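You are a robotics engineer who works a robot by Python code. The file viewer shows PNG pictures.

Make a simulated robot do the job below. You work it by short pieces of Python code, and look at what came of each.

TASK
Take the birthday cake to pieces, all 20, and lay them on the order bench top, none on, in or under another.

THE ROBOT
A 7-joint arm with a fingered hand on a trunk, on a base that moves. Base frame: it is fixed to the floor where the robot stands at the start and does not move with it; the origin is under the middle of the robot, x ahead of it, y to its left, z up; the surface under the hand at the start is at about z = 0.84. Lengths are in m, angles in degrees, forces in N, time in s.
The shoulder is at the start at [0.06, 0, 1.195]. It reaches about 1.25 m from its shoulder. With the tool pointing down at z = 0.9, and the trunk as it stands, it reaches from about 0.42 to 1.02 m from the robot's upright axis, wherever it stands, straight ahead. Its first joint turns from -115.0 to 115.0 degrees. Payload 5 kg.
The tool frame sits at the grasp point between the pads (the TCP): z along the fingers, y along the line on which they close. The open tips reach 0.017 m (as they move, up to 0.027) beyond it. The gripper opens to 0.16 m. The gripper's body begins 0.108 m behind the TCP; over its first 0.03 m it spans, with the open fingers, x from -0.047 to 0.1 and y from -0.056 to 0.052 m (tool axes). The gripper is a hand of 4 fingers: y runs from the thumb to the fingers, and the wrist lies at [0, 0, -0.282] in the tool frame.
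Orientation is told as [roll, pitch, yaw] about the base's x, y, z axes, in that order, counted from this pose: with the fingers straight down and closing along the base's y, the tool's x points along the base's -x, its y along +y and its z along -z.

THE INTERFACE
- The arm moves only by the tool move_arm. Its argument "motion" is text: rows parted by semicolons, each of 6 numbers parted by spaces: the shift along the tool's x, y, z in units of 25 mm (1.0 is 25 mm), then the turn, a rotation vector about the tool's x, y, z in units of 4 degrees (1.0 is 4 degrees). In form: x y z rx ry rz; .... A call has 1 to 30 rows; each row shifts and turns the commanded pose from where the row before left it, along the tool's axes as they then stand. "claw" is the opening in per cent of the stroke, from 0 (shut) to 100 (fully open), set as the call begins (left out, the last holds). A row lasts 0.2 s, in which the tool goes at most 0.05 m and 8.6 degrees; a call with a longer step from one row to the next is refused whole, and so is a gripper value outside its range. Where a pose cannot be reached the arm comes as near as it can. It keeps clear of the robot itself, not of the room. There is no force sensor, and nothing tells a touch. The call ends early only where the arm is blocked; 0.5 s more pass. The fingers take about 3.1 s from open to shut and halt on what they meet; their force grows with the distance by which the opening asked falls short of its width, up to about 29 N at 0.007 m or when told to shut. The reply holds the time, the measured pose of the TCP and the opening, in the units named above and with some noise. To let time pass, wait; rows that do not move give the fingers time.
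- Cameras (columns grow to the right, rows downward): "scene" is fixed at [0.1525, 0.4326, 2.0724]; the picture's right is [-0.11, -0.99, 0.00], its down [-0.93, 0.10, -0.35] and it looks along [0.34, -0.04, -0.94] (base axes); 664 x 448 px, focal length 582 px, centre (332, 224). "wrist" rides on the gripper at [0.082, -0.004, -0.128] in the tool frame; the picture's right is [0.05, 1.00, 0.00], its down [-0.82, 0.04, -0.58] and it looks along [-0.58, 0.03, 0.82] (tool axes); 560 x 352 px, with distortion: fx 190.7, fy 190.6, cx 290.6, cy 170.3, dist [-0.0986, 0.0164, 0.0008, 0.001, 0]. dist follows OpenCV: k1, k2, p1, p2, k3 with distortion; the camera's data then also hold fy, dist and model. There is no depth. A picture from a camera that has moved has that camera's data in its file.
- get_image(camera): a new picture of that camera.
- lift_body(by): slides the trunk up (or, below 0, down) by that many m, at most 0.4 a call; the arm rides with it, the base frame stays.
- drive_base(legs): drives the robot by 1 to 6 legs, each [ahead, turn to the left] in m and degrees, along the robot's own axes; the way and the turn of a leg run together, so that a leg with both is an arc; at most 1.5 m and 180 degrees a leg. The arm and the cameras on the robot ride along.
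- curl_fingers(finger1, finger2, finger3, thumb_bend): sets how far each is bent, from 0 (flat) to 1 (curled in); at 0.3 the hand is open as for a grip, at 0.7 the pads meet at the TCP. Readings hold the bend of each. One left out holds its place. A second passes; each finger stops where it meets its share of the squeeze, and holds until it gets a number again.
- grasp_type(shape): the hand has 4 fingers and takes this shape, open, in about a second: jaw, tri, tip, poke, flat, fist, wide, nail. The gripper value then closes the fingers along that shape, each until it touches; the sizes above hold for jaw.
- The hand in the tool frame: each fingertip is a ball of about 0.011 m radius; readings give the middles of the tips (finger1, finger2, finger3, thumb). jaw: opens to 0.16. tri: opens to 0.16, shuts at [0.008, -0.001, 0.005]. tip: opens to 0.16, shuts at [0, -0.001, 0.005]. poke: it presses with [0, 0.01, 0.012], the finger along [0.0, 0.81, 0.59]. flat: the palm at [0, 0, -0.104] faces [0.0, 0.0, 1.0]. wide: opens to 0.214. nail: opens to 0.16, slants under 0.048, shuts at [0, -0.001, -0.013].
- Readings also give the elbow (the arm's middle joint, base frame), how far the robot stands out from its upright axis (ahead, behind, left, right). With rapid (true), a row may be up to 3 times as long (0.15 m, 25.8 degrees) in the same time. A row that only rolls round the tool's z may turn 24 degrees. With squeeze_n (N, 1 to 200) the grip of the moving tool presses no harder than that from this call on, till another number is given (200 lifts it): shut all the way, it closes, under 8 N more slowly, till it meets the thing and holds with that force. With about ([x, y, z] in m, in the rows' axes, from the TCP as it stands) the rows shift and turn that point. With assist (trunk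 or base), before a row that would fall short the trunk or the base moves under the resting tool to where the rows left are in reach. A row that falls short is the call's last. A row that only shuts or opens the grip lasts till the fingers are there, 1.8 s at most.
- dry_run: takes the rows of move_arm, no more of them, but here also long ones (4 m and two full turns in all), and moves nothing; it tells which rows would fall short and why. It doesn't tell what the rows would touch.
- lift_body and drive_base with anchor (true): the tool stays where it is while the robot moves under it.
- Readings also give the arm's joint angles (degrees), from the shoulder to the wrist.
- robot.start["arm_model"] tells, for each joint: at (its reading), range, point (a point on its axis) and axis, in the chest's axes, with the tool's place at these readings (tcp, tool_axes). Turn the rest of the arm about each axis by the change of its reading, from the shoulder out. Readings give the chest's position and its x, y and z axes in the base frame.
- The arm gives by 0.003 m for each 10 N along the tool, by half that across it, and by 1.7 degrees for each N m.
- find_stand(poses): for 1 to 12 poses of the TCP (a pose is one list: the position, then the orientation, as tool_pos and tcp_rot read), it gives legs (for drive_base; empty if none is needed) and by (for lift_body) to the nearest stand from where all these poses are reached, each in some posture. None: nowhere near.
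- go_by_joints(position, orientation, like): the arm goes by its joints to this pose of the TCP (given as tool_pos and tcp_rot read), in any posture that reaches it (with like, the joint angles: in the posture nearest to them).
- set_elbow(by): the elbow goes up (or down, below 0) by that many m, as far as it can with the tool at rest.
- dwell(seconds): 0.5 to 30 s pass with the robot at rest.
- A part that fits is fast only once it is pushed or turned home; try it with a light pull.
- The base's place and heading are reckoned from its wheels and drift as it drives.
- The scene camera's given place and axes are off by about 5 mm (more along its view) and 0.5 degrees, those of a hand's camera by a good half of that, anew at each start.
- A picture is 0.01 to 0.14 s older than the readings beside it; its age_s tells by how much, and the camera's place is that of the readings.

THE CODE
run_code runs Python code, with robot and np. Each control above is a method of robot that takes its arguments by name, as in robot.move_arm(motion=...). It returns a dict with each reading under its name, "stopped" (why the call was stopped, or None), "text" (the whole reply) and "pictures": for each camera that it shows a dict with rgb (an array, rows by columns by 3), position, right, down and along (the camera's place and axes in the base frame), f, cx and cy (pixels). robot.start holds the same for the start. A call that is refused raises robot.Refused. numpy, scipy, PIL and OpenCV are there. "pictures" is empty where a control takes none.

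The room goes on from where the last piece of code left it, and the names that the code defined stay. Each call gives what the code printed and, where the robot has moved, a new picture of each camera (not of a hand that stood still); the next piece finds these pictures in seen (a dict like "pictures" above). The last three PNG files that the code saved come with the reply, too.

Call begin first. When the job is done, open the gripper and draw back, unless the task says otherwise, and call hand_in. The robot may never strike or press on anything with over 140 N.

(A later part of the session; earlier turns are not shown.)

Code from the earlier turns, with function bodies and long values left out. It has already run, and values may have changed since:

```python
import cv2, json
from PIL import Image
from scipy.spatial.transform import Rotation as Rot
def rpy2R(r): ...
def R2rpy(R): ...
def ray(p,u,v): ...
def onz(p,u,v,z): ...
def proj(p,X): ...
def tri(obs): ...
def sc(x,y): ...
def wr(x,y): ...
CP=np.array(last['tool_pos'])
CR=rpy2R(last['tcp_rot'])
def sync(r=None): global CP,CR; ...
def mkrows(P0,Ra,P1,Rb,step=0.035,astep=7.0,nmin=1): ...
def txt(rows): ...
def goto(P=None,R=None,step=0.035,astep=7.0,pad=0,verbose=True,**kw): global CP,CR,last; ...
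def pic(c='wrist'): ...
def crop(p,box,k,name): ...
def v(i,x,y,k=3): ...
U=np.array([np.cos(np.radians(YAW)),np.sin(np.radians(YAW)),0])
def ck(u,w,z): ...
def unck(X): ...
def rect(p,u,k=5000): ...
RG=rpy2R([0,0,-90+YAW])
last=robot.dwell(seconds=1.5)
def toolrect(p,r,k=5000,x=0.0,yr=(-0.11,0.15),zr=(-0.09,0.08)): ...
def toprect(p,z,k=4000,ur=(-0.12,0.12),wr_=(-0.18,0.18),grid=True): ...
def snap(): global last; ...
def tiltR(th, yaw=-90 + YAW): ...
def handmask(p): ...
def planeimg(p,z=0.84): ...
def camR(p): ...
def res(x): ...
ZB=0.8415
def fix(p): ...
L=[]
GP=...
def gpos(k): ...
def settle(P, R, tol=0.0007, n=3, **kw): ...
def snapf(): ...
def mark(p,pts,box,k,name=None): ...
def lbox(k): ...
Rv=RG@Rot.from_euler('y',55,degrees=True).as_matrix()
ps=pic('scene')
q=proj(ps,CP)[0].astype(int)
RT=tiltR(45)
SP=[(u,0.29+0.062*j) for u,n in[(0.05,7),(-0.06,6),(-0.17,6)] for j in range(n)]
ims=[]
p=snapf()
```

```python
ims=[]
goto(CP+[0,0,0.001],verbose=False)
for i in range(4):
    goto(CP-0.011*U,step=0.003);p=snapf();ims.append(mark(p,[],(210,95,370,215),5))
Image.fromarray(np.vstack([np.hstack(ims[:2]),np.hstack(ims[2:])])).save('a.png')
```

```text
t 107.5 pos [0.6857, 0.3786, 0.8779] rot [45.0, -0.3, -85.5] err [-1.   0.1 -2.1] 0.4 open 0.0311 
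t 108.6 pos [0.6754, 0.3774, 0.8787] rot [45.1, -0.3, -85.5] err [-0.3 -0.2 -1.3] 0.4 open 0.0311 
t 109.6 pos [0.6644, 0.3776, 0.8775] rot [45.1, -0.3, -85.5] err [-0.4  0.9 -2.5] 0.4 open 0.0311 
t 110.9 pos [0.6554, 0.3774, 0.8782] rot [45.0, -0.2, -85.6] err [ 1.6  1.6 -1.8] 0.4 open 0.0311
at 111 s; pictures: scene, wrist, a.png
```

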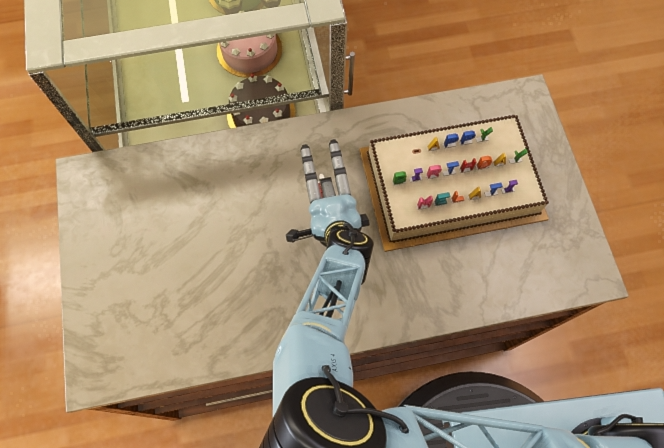

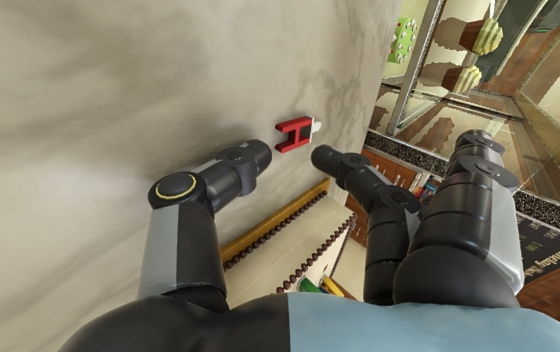

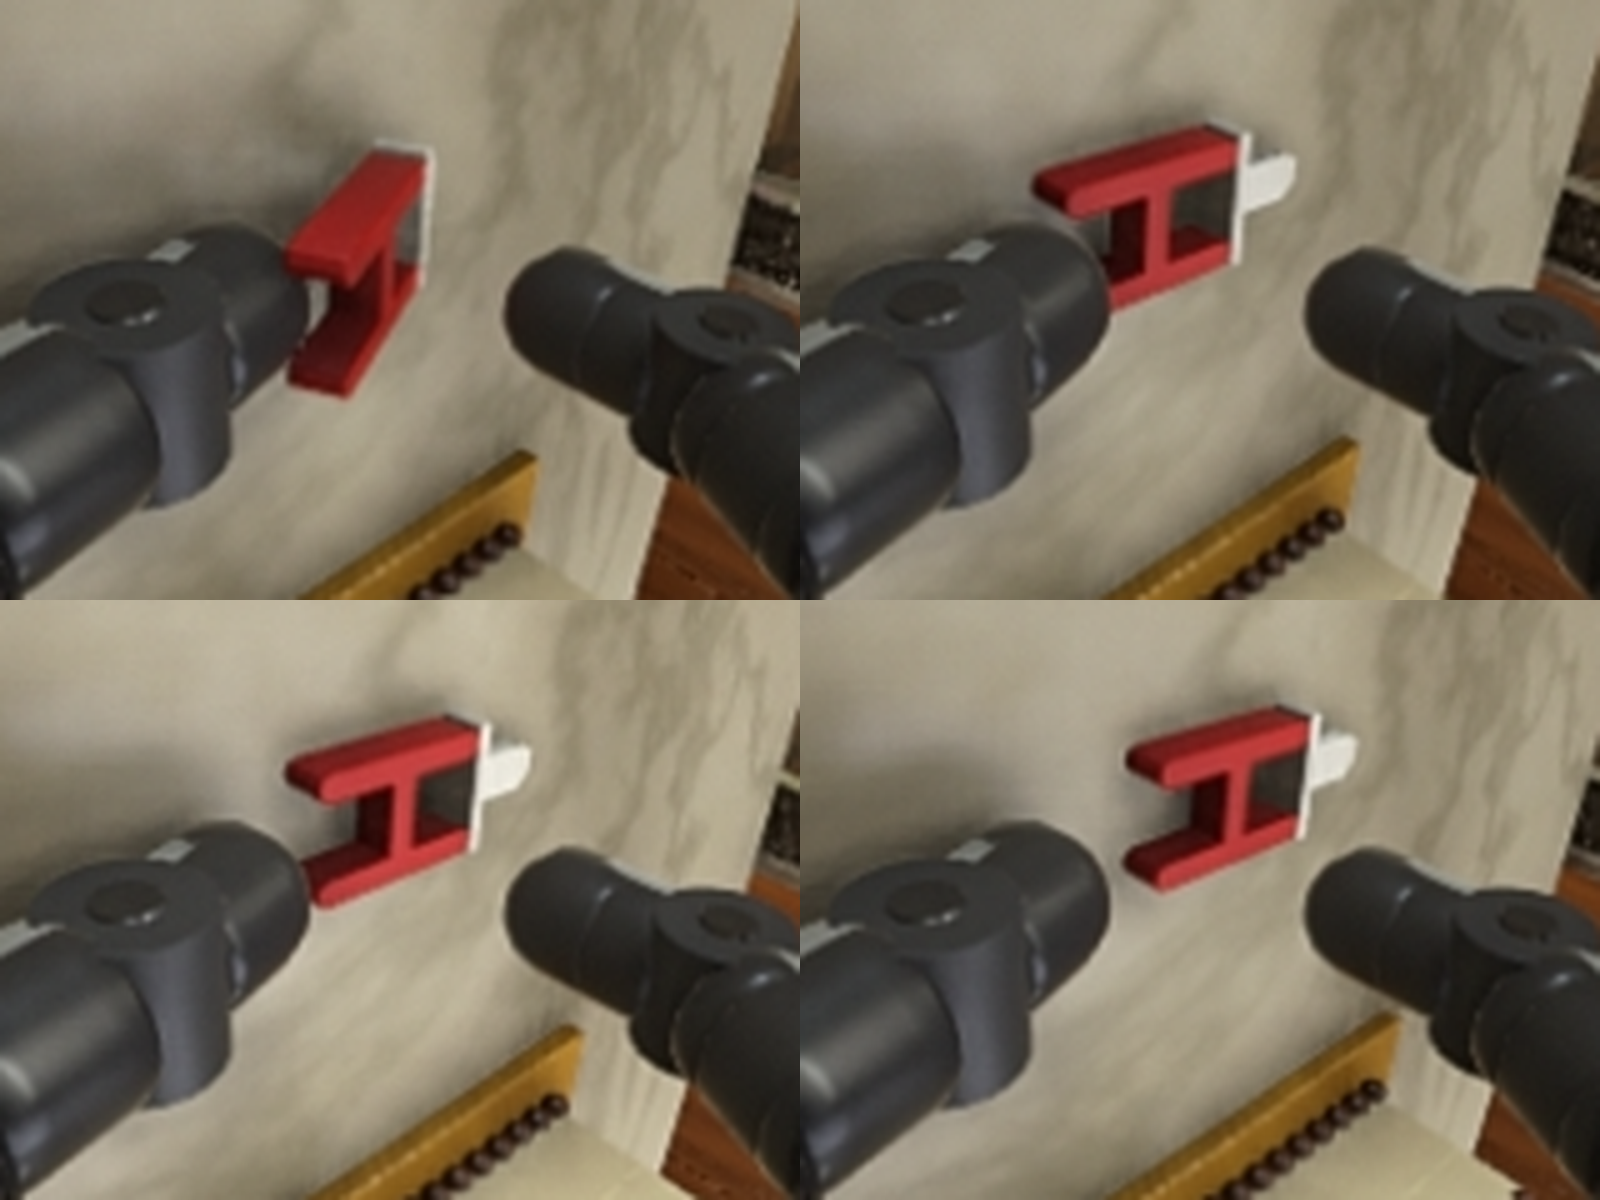

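```python
p=snapf()
a=onz(p,320.5,126,ZB+0.0065);b=onz(p,311,129,ZB+0.011);print('peg',np.linalg.norm((a-b)[:2]),unck(a))
BOX=(210,95,370,215)
def sheet(ims,name,n=3):
    while len(ims)%n: ims=ims+[np.zeros_like(ims[0])]
    Image.fromarray(np.vstack([np.hstack(ims[i:i+n]) for i in range(0,len(ims),n)])).save(name)
def settle(P,R,tol=0.0008,n=3,**kw):
    for i in range(n):
        e=np.array(P)-np.array(last['tool_pos'])
        if np.abs(e).max()<tol: break
        goto(CP+e*0.8,R,pad=2,verbose=False,**kw)
    return np.round((np.array(last['tool_pos'])-P)*1000,1)
def approach(k,du=-0.001):
    G=gpos(k)+du*U
    if CP[2]<0.96: goto([CP[0],CP[1],0.97],step=0.025,verbose=False)
    if unck(CP)[1]>0.26: goto(ck(min(unck(CP)[0],0.0),0.27,1.04),RG,claw=17,verbose=False)
    goto([G[0],G[1],1.02],RG,claw=17,verbose=False)
    H=np.array([G[0],G[1],0.972])
    goto(H,RG,step=0.02,pad=2,verbose=False);settle(H,RG,n=2)
    off=CP-H
    goto(G+off,RG,step=0.008,pad=2,verbose=False)
    e=settle(G,RG);p=snapf()
    print(k,L[k]['ch'],'at',e,last['tcp_rot'],'open',last['opening'])
    return mark(p,lbox(k),BOX,3)
def pull(k,f=12):
    goto(claw=0,squeeze_n=f,pad=3,verbose=False);o1=last['opening'];i1=mark(snapf(),[],BOX,3)
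    goto(CP+[0,0,0.03],step=0.004,verbose=False)
    goto([CP[0],CP[1],1.035],step=0.02,verbose=False);o2=last['opening'];p=snapf()
    hsv=cv2.cvtColor(p['rgb'][138:170,284:302],cv2.COLOR_RGB2HSV)
    sat=float(((hsv[...,1]>110)&(hsv[...,2]>40)).mean())
    print(k,L[k]['ch'],'pinch',o1,'lifted',o2,'colour share',round(sat,2),last['fingertips'][1],last['fingertips'][3])
    return [i1,mark(p,[],BOX,3)],(o2>0.0005 and abs(o2-o1)<0.003 and sat>0.2)
def lay(k,spot=None):
    u,w=spot or SP[k];zr=0.877+(GP[L[k]['ch']][1]-0.928)*0.707
    goto(ck(min(u,0.0),0.27,1.035),RG,verbose=False)
    goto(ck(u,w,0.97),RT,verbose=False)
    goto(ck(u,w,zr+0.02),RT,step=0.02,pad=2,verbose=False);settle(ck(u,w,zr+0.02),RT,tol=0.0012,n=1)
    goto(CP-[0,0,0.02],step=0.005,pad=2,verbose=False);e=settle(ck(u,w,zr),RT,tol=0.0015,n=1)
    o=last['opening'];i1=mark(snapf(),[],BOX,3);ja=last['joint angles']
    goto(claw=11,pad=1,verbose=False);goto(claw=19,pad=1,verbose=False);i2=mark(snapf(),[],BOX,3)
    dz=0.878-last['tool_pos'][2]
    goto(CP-0.012*U+[0,0,dz],step=0.003,verbose=False)
    goto(CP-0.036*U,step=0.004,verbose=False);i3=mark(snapf(),[],BOX,3)
    print(k,L[k]['ch'],'laid',e,'held at',o,'z',last['tool_pos'][2],ja,'t',last['time'])
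    return [i1,i2,i3]
ims=[approach(1)];i,ok=pull(1);ims+=i;print(ok);sheet(ims,'a.png')
```

```text
peg 0.022860862292448873 [0.08388819 0.28986099 0.848     ]
1 A at [0.5 0.2 0.5] [0.0, -0.1, -85.4] open 0.0275
1 A pinch 0.0059 lifted 0.006 colour share 0.83 [0.0006, 0.0107, 0.0056] [0.0001, -0.0156, 0.0038]
True
at 127 s; pictures: scene, wrist, a.png
```

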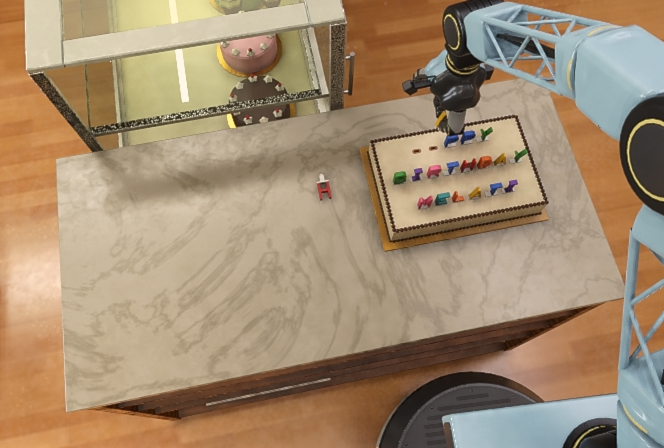

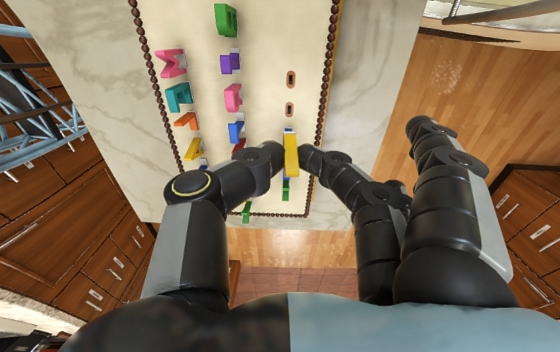

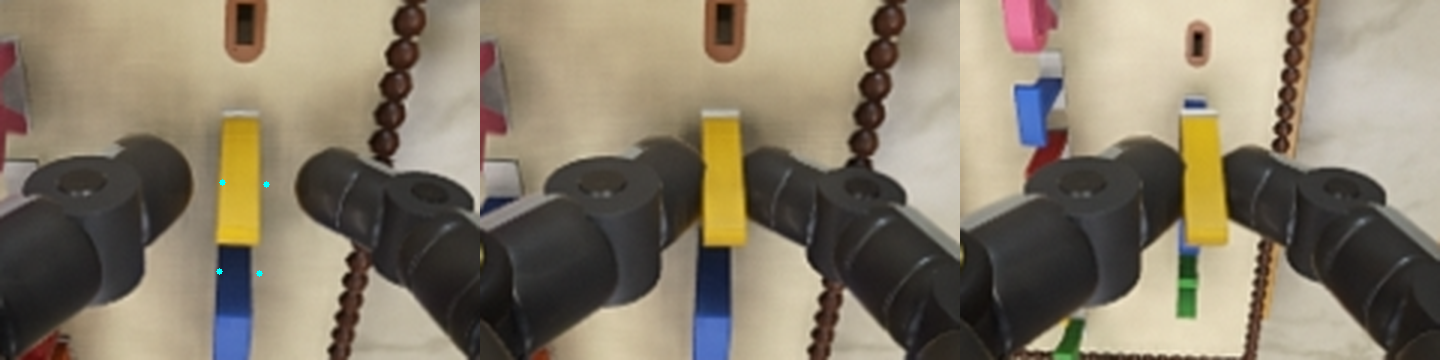

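```python
ims=lay(1)
ims+=[approach(2,-0.002)];i,ok=pull(2);ims+=i;print(ok);sheet(ims,'a.png')
```

```text
1 A laid [ 1.1 -0.7  1.1] held at 0.006 z 0.8785 [-80.5, 62.0, -47.0, 110.5, -15.9, -10.5, 75.7] t 141.2
2 P at [-0.6 -0.6  2.4] [-0.1, -0.2, -85.5] open 0.0284
2 P pinch 0.0054 lifted 0.0054 colour share 0.82 [0.0003, 0.0115, 0.0056] [0.0009, -0.0138, 0.0038]
True
at 159 s; pictures: scene, wrist, a.png
```

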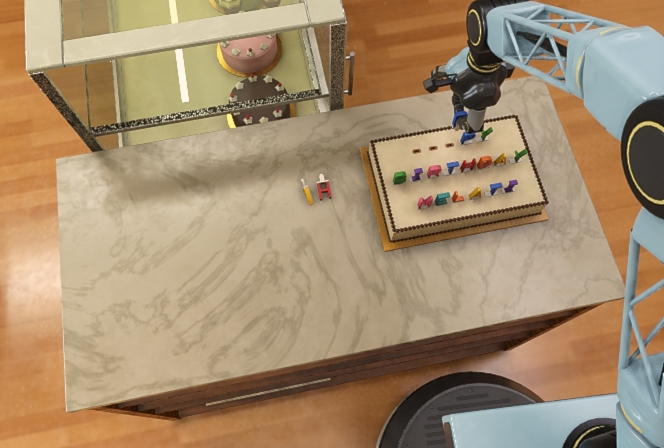

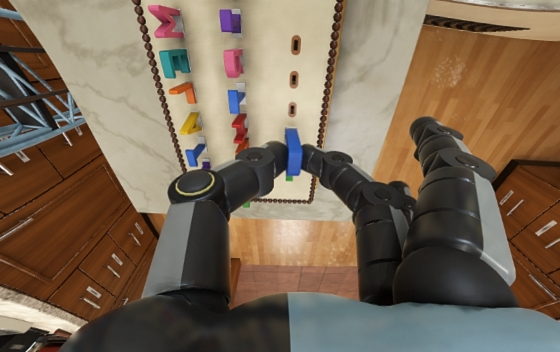

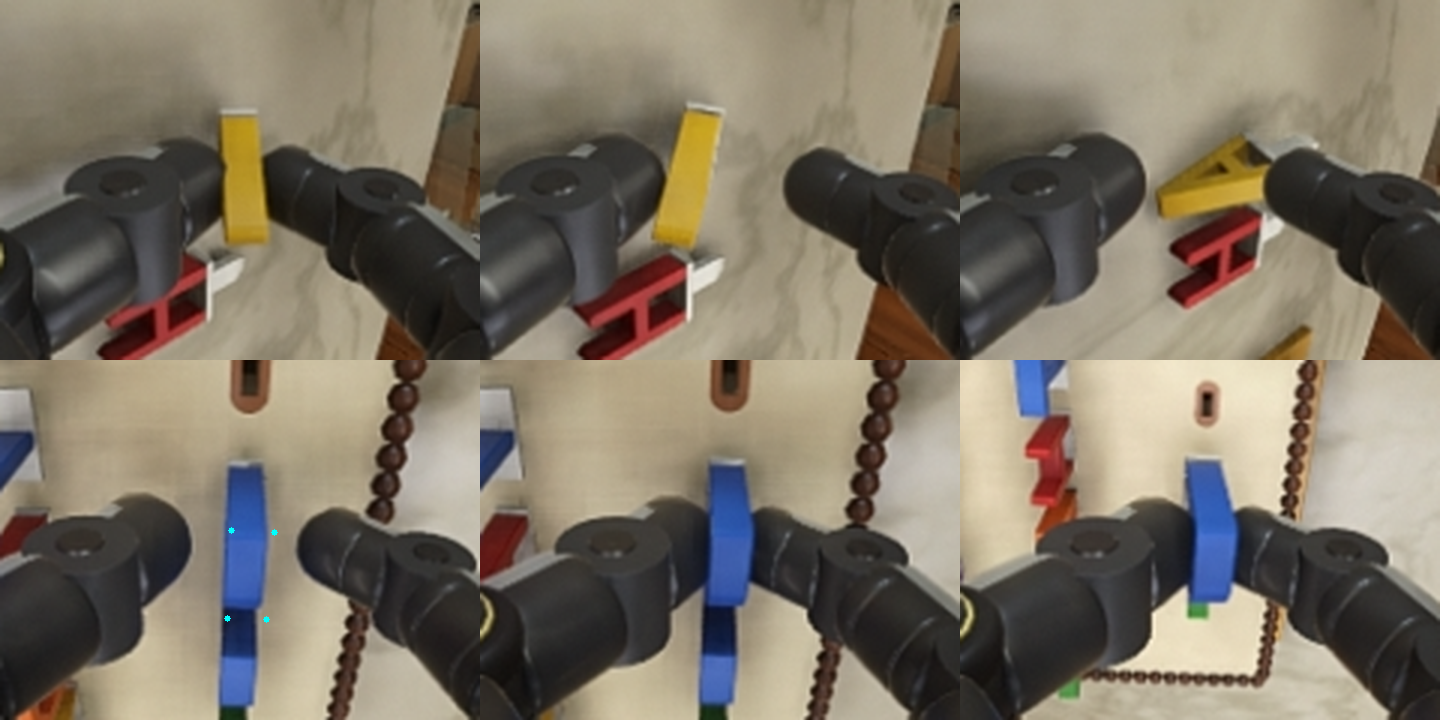

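```python
SP=[(0.05,w) for w in(0.29,0.352,0.425,0.495,0.565,0.635,0.705)]+[(u,0.29+0.078*j) for u in(-0.06,-0.17) for j in range(6)]
ims=lay(2)
ims+=[approach(3,-0.002)];i,ok=pull(3);ims+=i;print(ok)
if ok: ims+=lay(3)
sheet(ims,'a.png')
```

```text
2 P laid [-0.3 -0.2  1. ] held at 0.0038 z 0.8781 [-82.2, 62.6, -45.2, 103.2, -9.8, -2.2, 71.9] t 172.9
3 P at [0.3 0.  0.7] [0.1, -0.1, -85.4] open 0.0263
3 P pinch 0.0061 lifted 0.0061 colour share 0.82 [0.0, 0.0119, 0.0046] [-0.0002, -0.0142, 0.0027]
True
3 P laid [-0.3 -0.6  0.4] held at 0.0044 z 0.8794 [-83.5, 65.2, -44.5, 94.3, -4.3, 5.8, 69.1] t 202.9
at 203 s; pictures: scene, wrist, a.png
```

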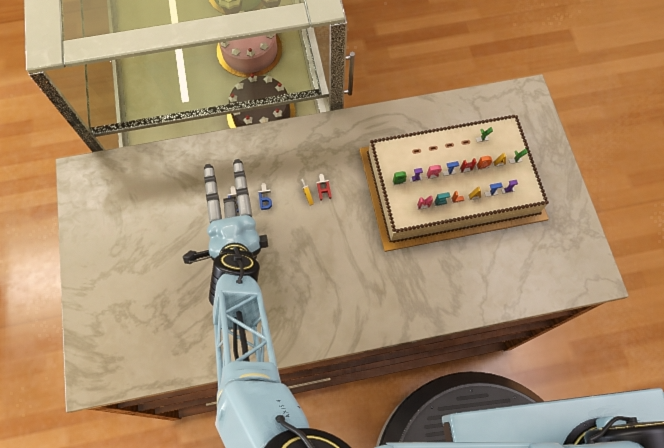

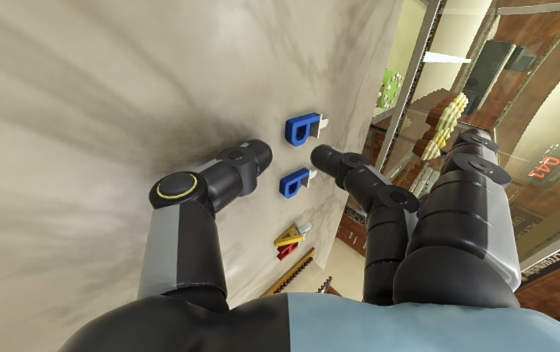

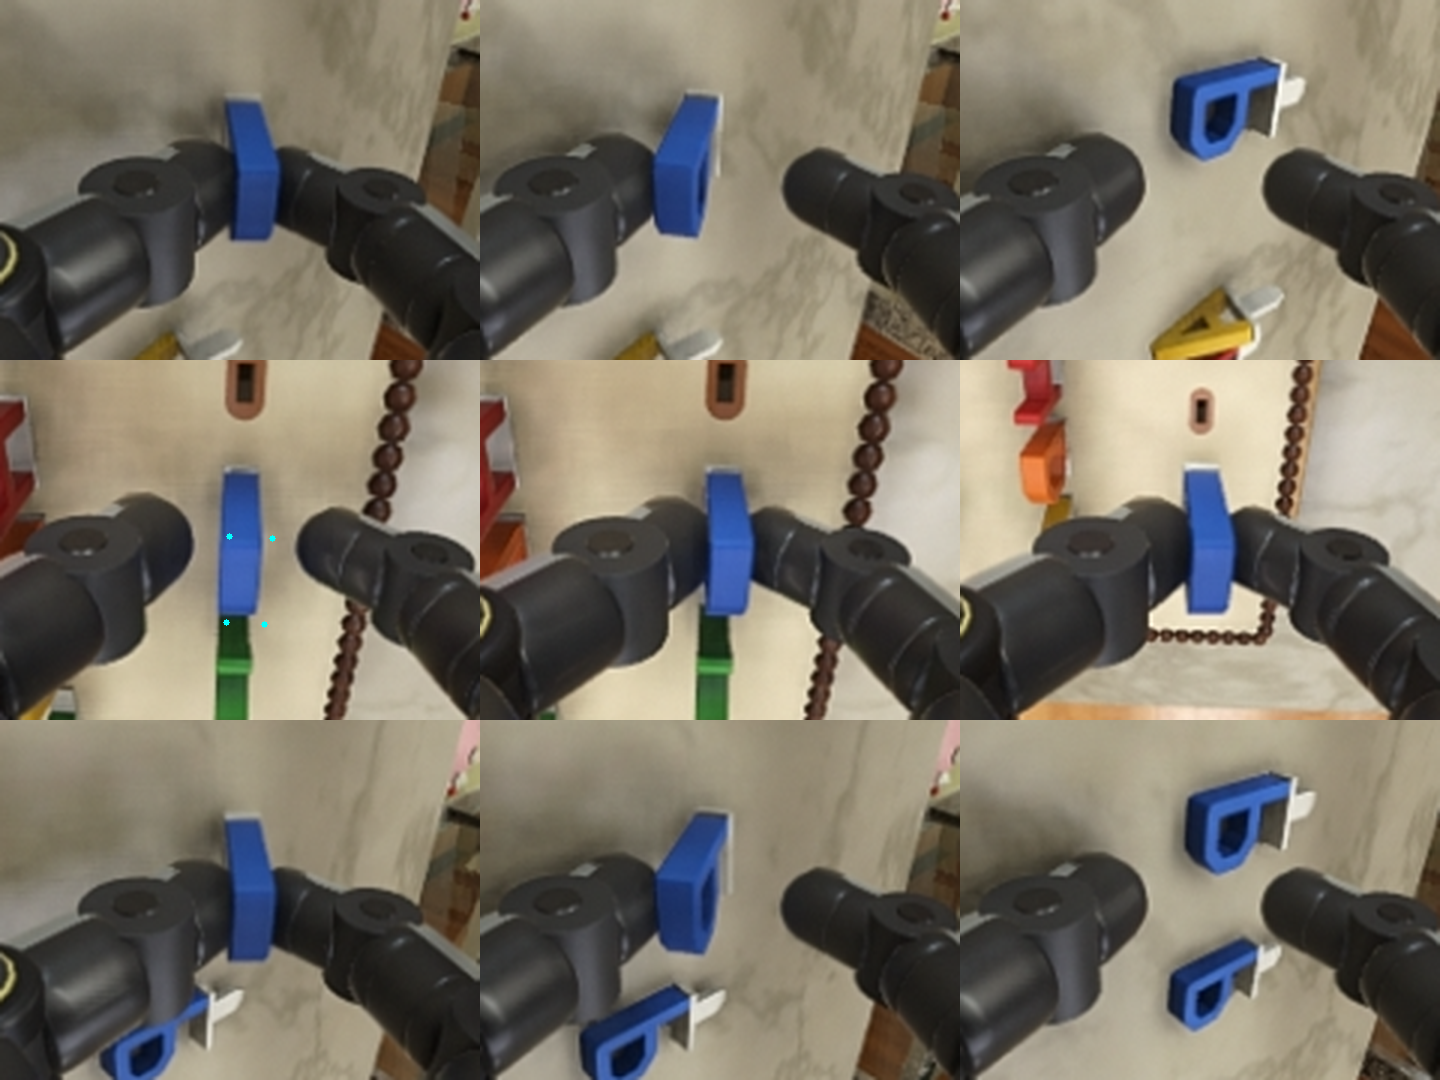

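```python
def cycle(ks,du=-0.002):
    for n,k in enumerate(ks):
        ims=[approach(k,du)];i,ok=pull(k);ims+=i
        if ok: ims+=lay(k)
        sheet(ims,'c%d.png'%n)
        if not ok: print('CHECK GRIP');break
cycle([4,5])
```

```text
4 Y at [-0.9  0.5  2. ] [-0.1, -0.1, -85.1] open 0.0274
4 Y pinch 0.0055 lifted 0.0047 colour share 0.43 [0.0001, 0.0141, 0.0055] [0.0005, -0.0138, 0.0034]
4 Y laid [ 0.2 -1.1  0.4] held at 0.0043 z 0.8778 [-85.2, 69.8, -46.7, 84.5, 9.0, 13.5, 60.2] t 236.2
5 B at [ 0.7  1.3 -0.9] [-0.1, -0.3, -85.4] open 0.0267
5 B pinch 0.0063 lifted 0.0064 colour share 0.83 [0.0001, 0.0122, 0.0059] [-0.0001, -0.0159, 0.0037]
5 B laid [-1.5 -0.1  0.7] held at 0.0064 z 0.8776 [-84.6, 73.6, -47.0, 72.3, 7.4, 22.7, 64.5] t 266.6
at 267 s; pictures: scene, wrist, c0.png, c1.png
```

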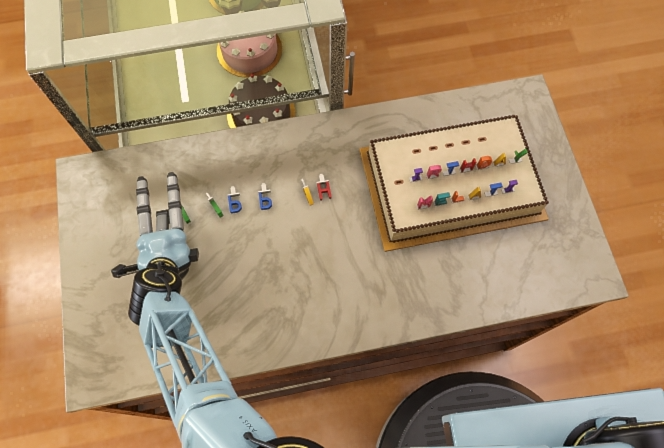

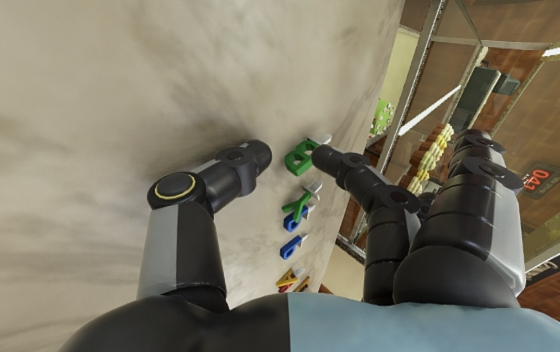

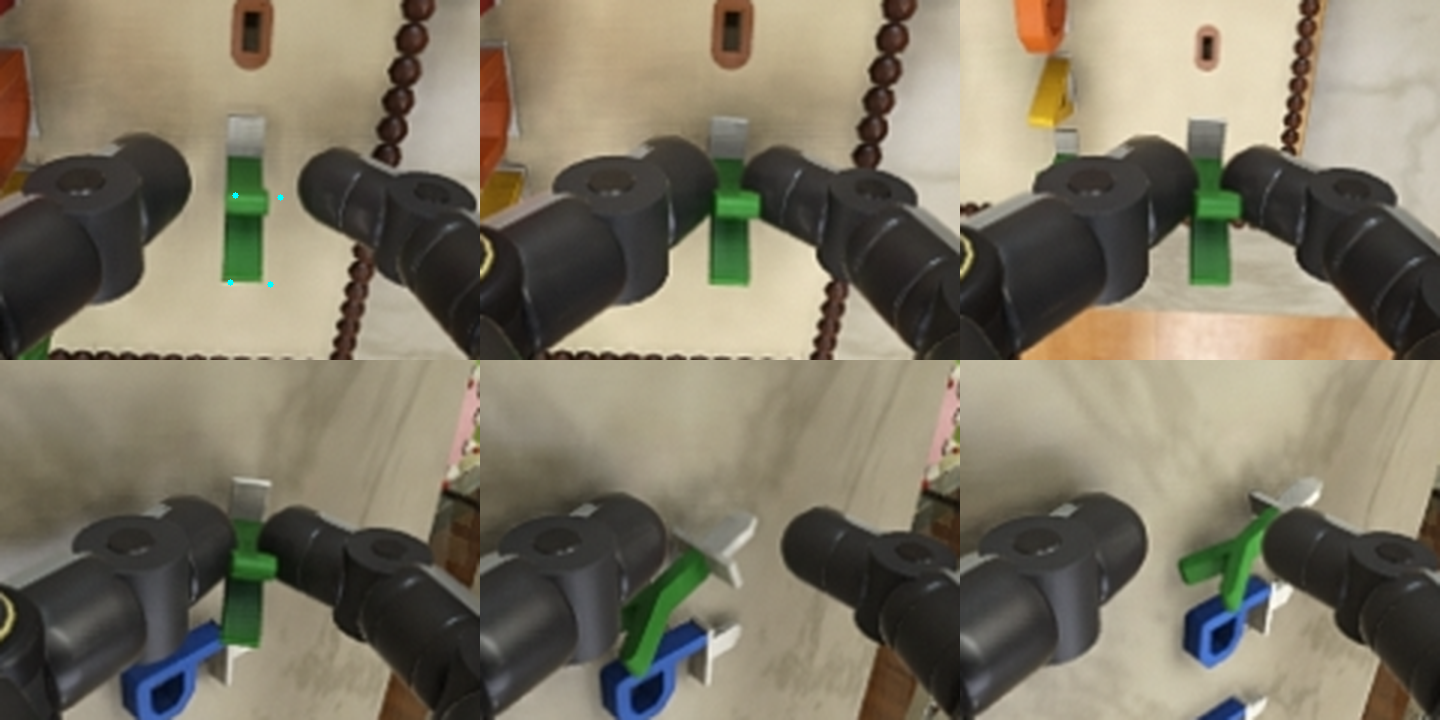

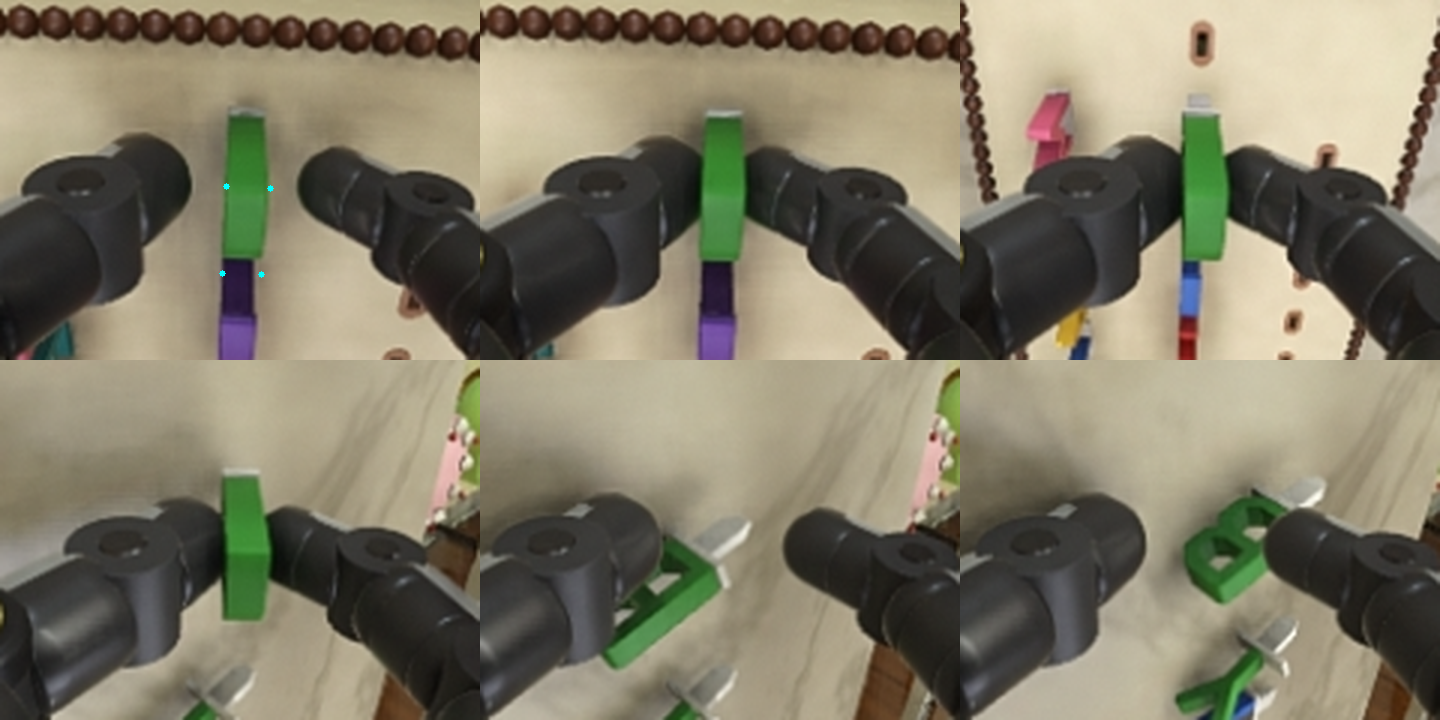

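```python
GP['I']=(0,0.938);GP['T']=(0,0.938)
SP[6]=(0.05,0.70)
im=approach(6,-0.001)
p=snapf();R=rpy2R(last['tcp_rot']);P=np.array(last['tool_pos'])
pts=[]
for t in (last['fingertips'][1],last['fingertips'][3]):
    c=P+R@t;d=c-p['position'];d/=np.linalg.norm(d);e1=np.cross(d,U);e1/=np.linalg.norm(e1);e2=np.cross(d,e1)
    pts+=[c]+[c+0.011*(np.cos(a)*e1+np.sin(a)*e2) for a in np.linspace(0,6.28,24)]
l=L[6]
pts+=[ck(l['u']+a,l['w']+b,0.946) for a in(-.005,.005) for b in (-.009,.009)]+[ck(l['u']+a,l['w']+0.014,0.906) for a in(-.006,.006)]
mark(p,pts,(240,115,340,195),12,'a.png');
```

```text
6 I at [-0.2 -1.6  0.7] [0.0, -0.1, -85.3] open 0.0261
at 278 s; pictures: scene, wrist, a.png
```

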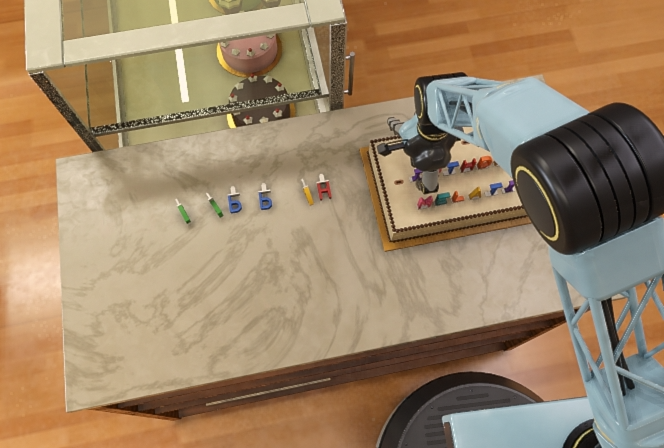

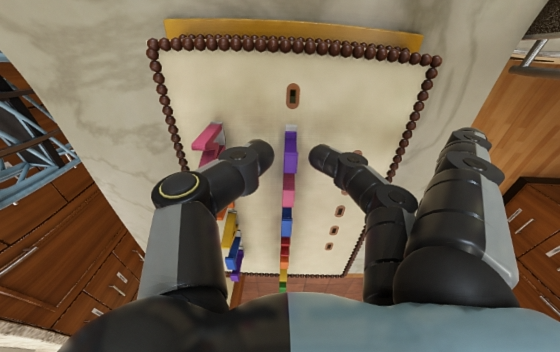

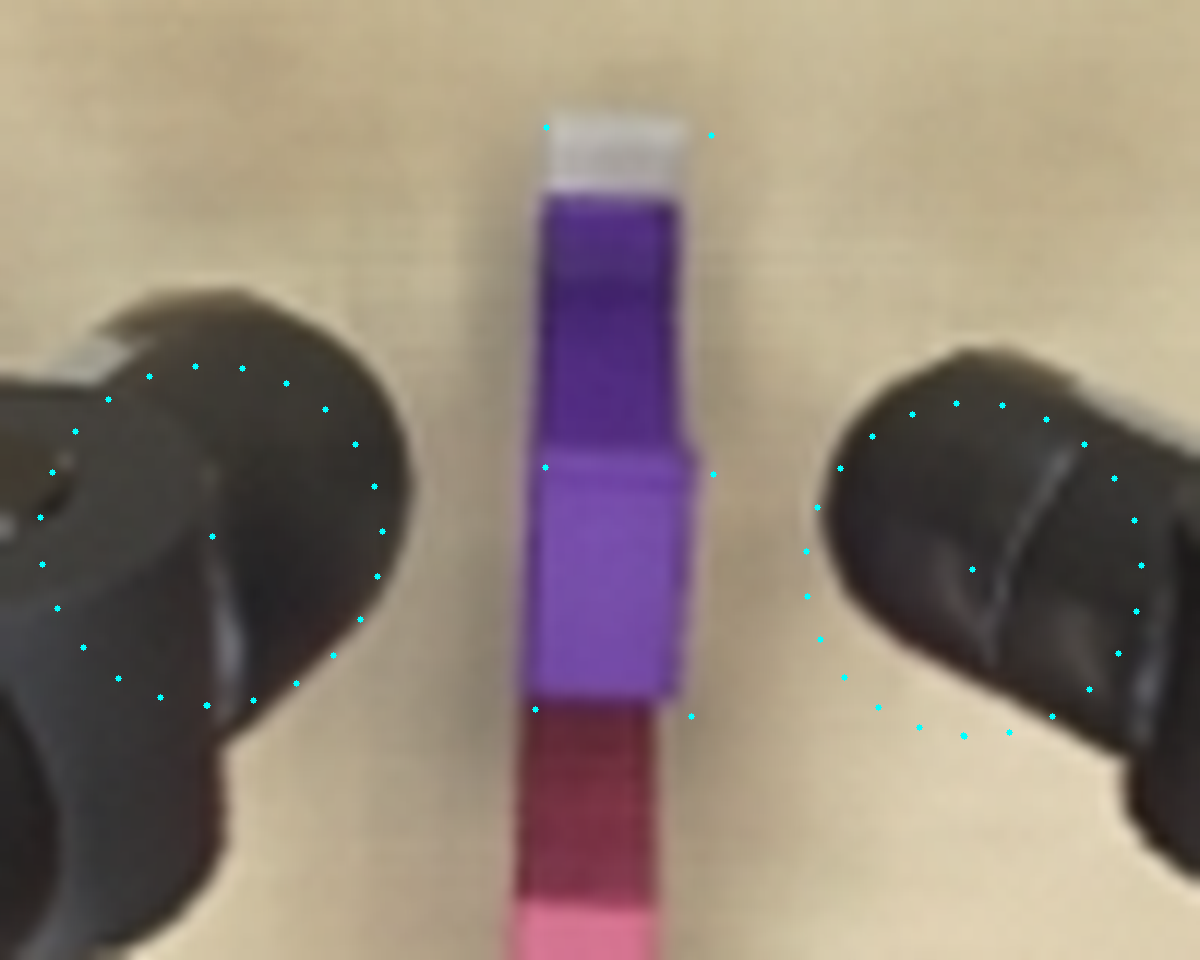

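```python
_g=gpos
def gpos(k):
    l=L[k];dw,z=GP[l['ch']];return ck(l['u']+0.001,l['w']+dw-0.002,z+0.005)
ims=[im];i,ok=pull(6);ims+=i
if ok: ims+=lay(6)
sheet(ims,'a.png')
if ok: cycle([7],-0.0015)
```

```text
6 I pinch 0.0077 lifted 0.0077 colour share 0.76 [-0.0004, 0.0133, 0.0064] [0.0004, -0.015, 0.0028]
6 I laid [ 0.6 -0.5  1.4] held at 0.0078 z 0.8767 [-82.3, 77.2, -46.1, 58.7, 5.0, 32.1, 68.0] t 298.4
7 R at [ 0.7 -0.3 -0.5] [0.2, -0.3, -85.1] open 0.0262
7 R pinch 0.004 lifted 0.0033 colour share 0.89 [-0.0001, 0.0088, 0.005] [0.0002, -0.0121, 0.0027]
7 R laid [-0.3 -1.1  1.5] held at 0.0021 z 0.8781 [-82.8, 53.1, -40.9, 128.6, 15.0, -21.3, 43.1] t 329.1
at 329 s; pictures: scene, wrist, a.png, c0.png
```

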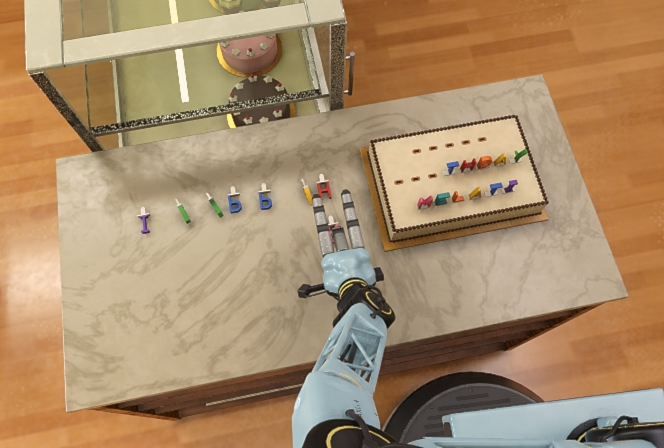

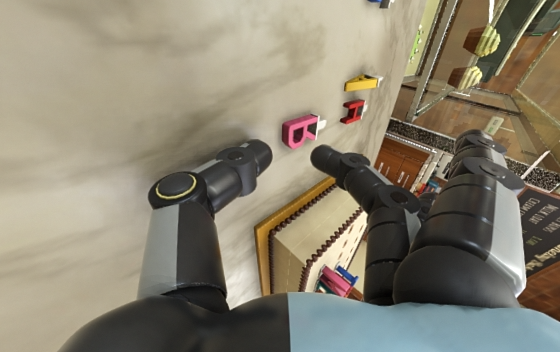

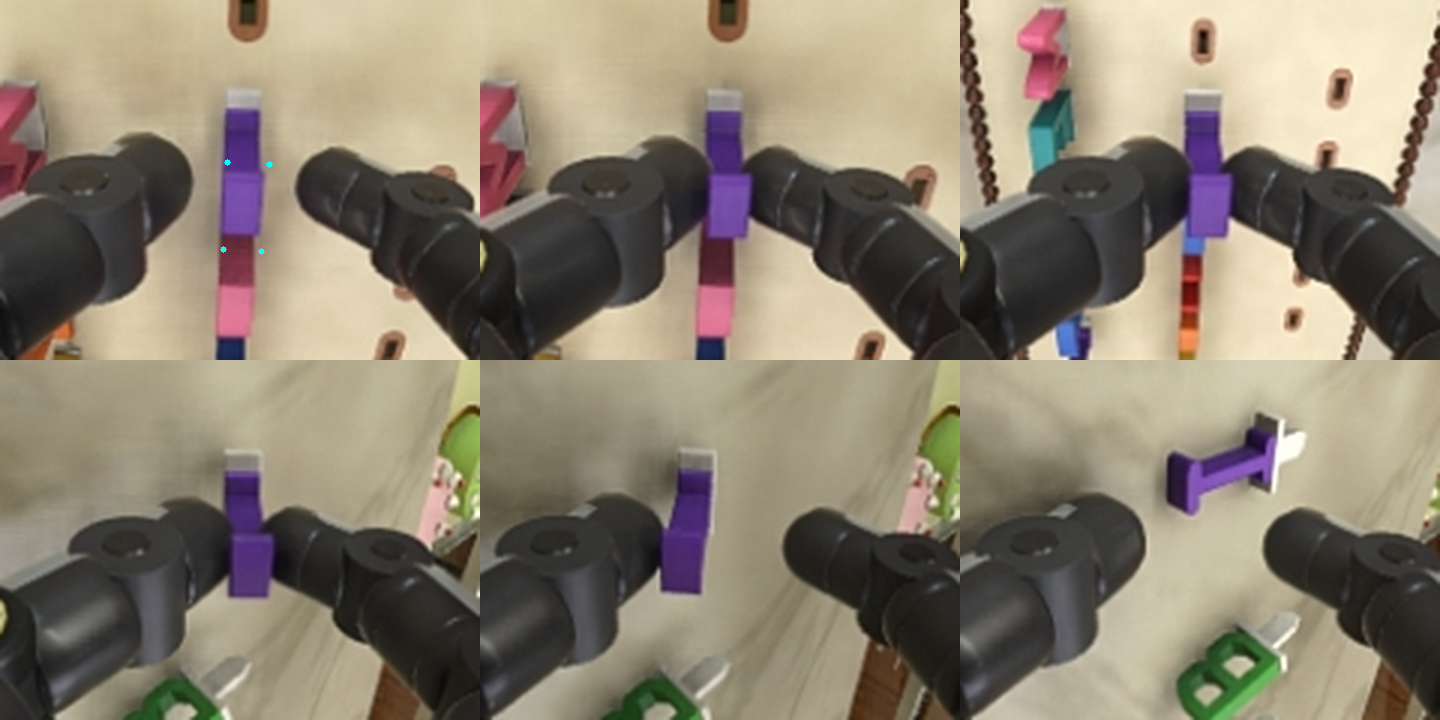

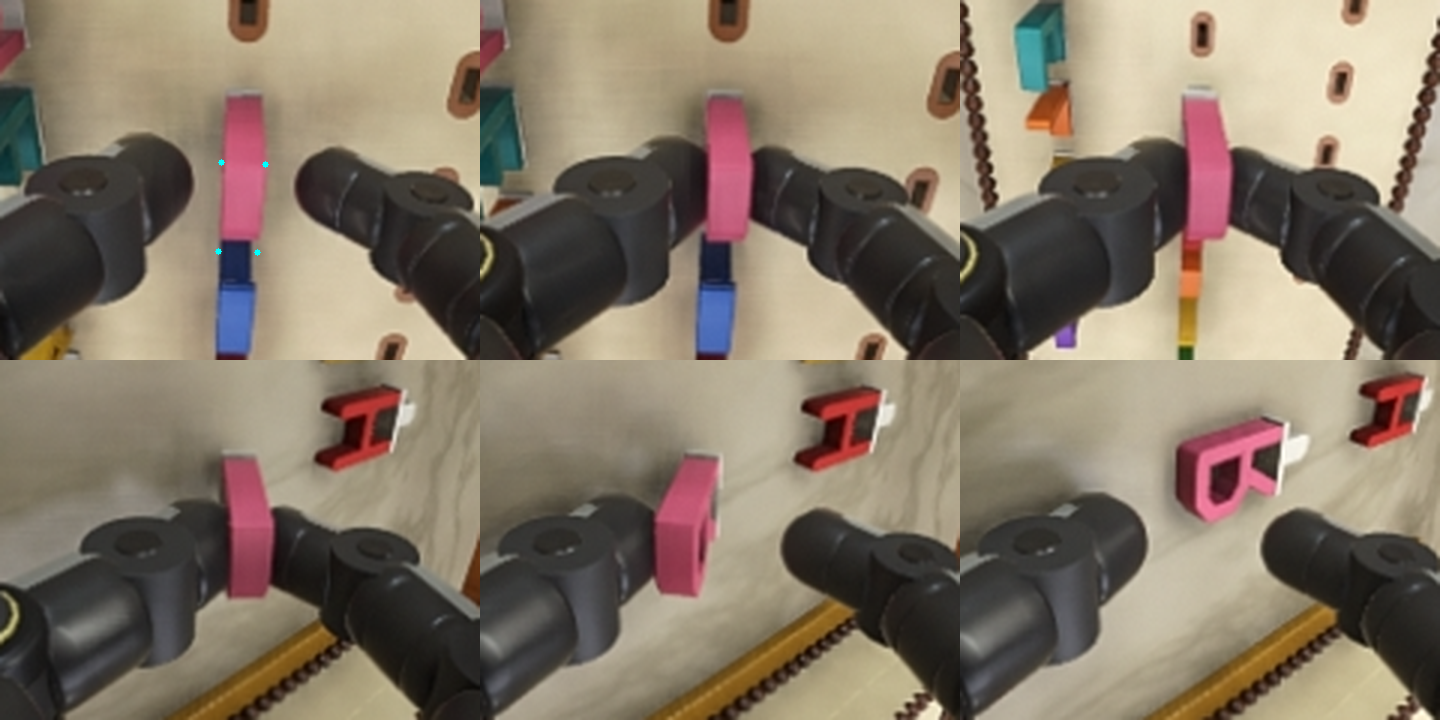

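```python
GP['D']=(0.001,0.937);GP['H']=(0,0.929)
cycle([8,9,10],-0.0015)
```

```text
8 T at [-0.5 -0.4  0.7] [0.1, -0.1, -85.3] open 0.0273
8 T pinch 0.0085 lifted 0.0085 colour share 0.7 [-0.0001, 0.0107, 0.0057] [-0.0003, -0.0171, 0.0028]
8 T laid [-0.8  0.3 -0.3] held at 0.0084 z 0.8764 [-90.1, 57.2, -44.7, 120.5, 18.9, -11.0, 45.5] t 359.3
9 H at [-0.1 -0.  -0.2] [-0.2, -0.1, -85.3] open 0.0255
9 H pinch 0.0048 lifted 0.0048 colour share 0.86 [-0.0008, 0.0126, 0.0064] [0.0005, -0.0146, 0.0037]
9 H laid [ 1.3 -0.8  1.7] held at 0.0048 z 0.8779 [-95.0, 62.1, -47.7, 111.6, 20.4, -2.2, 49.6] t 388.3
10 D at [ 1.1 -0.6 -0.5] [-0.1, 0.1, -85.3] open 0.0283
10 D pinch 0.0003 lifted 0.0004 colour share 0.93 [-0.0008, 0.0082, 0.0065] [-0.0001, -0.0142, 0.0037]
CHECK GRIP
at 409 s; pictures: scene, wrist, c0.png, c1.png, c2.png
```

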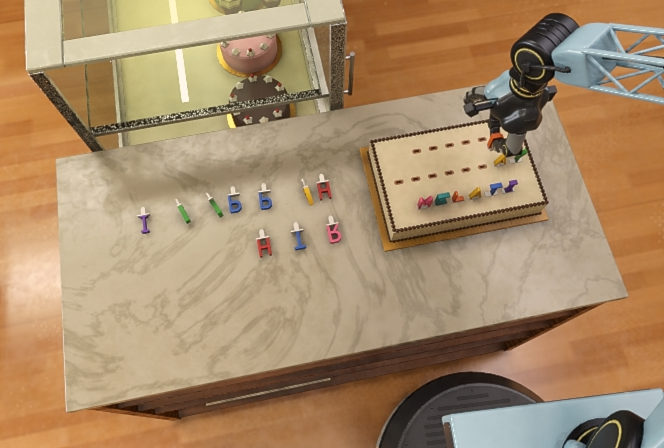

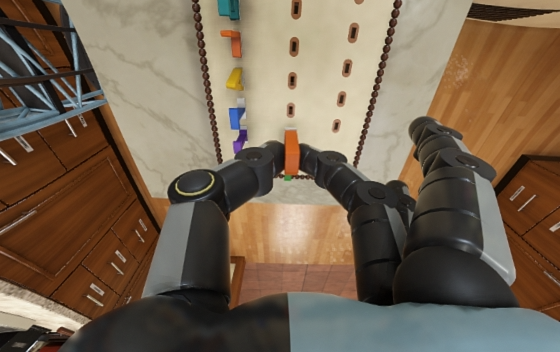

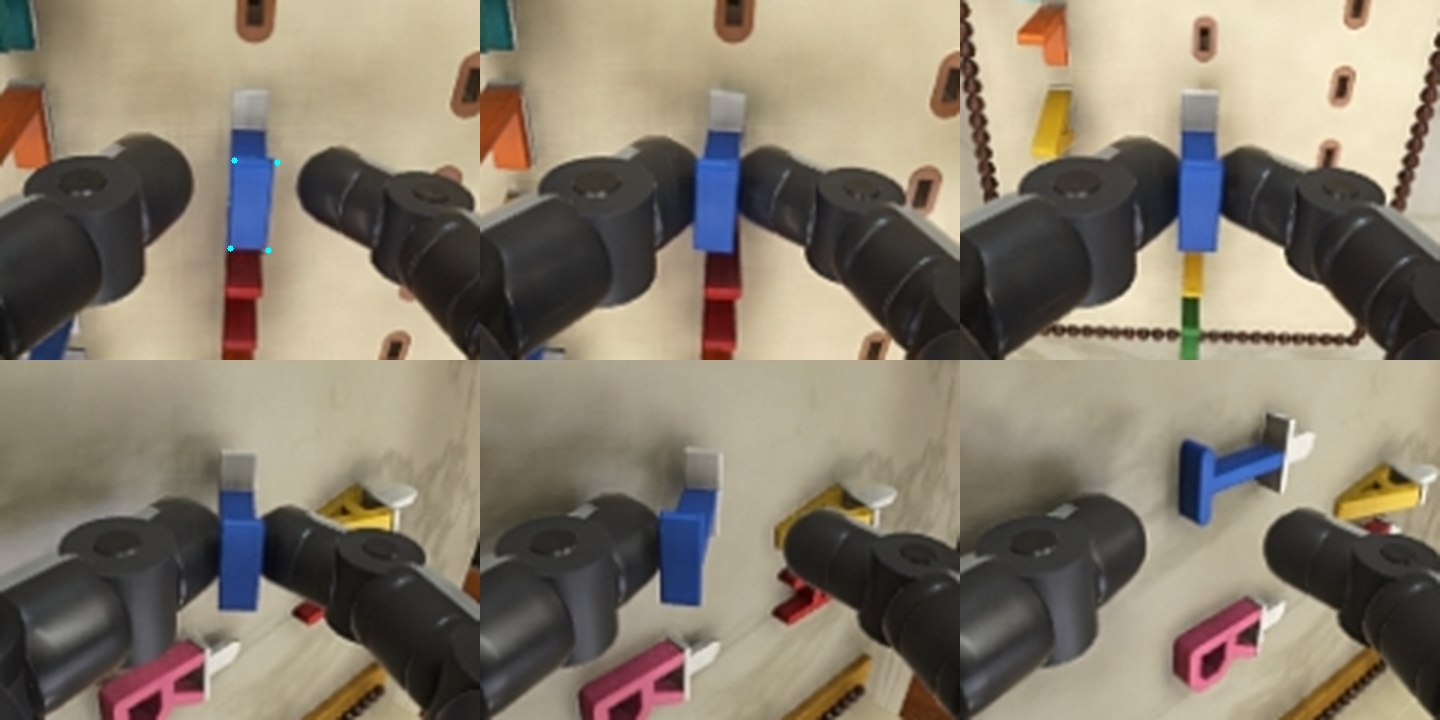

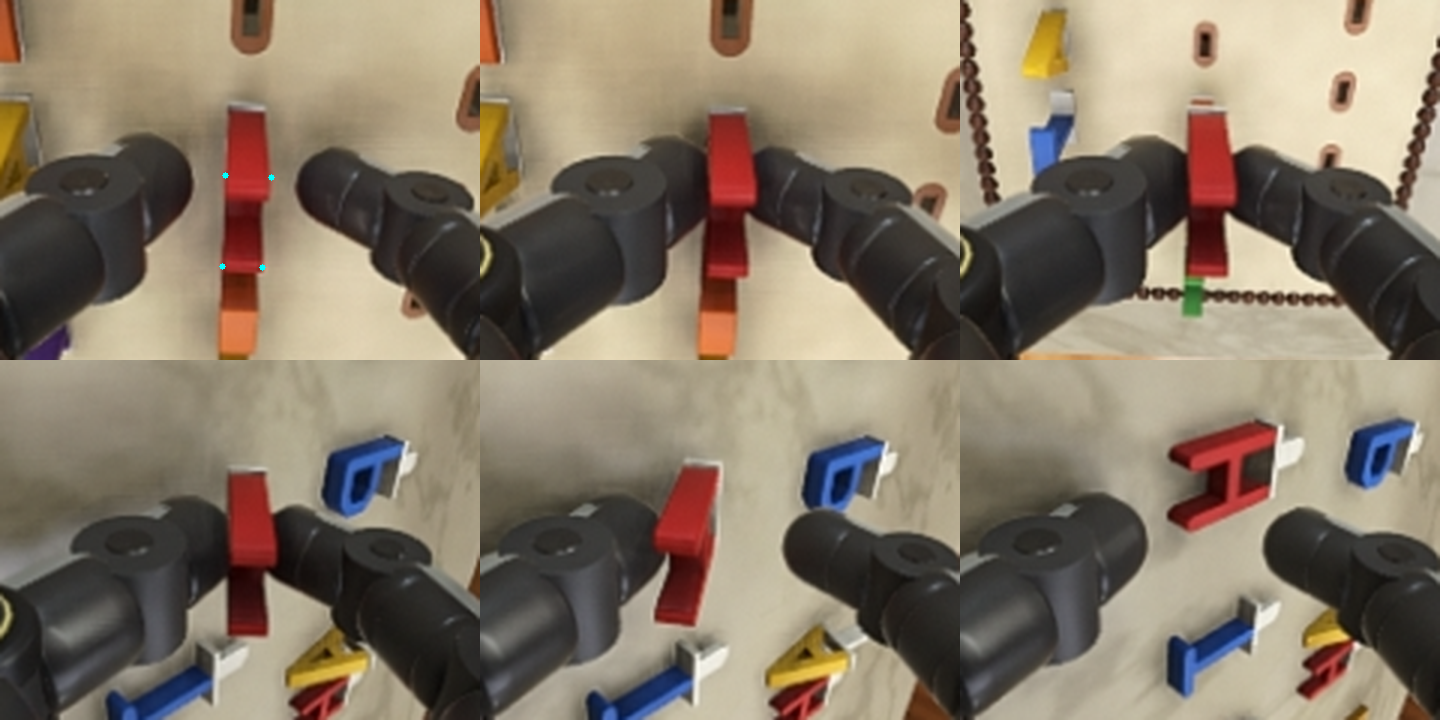

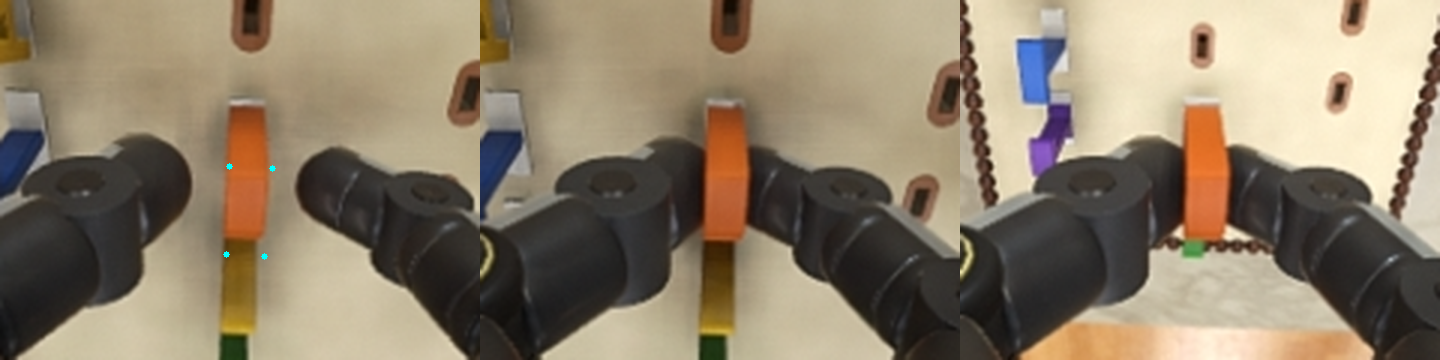

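```python
sheet(lay(10),'a.png')
cycle([11,12],-0.0015)
```

```text
10 D laid [ 0.4 -0.4  0.7] held at 0.0001 z 0.8785 [-43.2, 54.8, 25.5, 101.5, 78.1, -53.3, -43.1] t 423.9
11 A at [ 0.7 -0.4  0.6] [0.0, -0.1, -85.1] open 0.0282
11 A pinch 0.0059 lifted 0.0061 colour share 0.81 [0.0001, 0.0111, 0.0056] [-0.0003, -0.016, 0.0044]
11 A laid [ 0.6  0.2 -1.3] held at 0.0055 z 0.8797 [-46.9, 60.0, 27.2, 90.2, 82.8, -55.9, -50.0] t 456.6
12 Y at [ 1.3 -0.9  0.3] [-0.2, -0.2, -85.3] open 0.0264
12 Y pinch 0.0057 lifted 0.0057 colour share 0.48 [0.0005, 0.0124, 0.0067] [0.0005, -0.015, 0.004]
12 Y laid [ 1.4 -0.6  0.1] held at 0.0055 z 0.8785 [-50.8, 65.9, 29.6, 76.4, 87.3, -59.7, -58.8] t 491.3
at 491 s; pictures: scene, wrist, a.png, c0.png, c1.png
```

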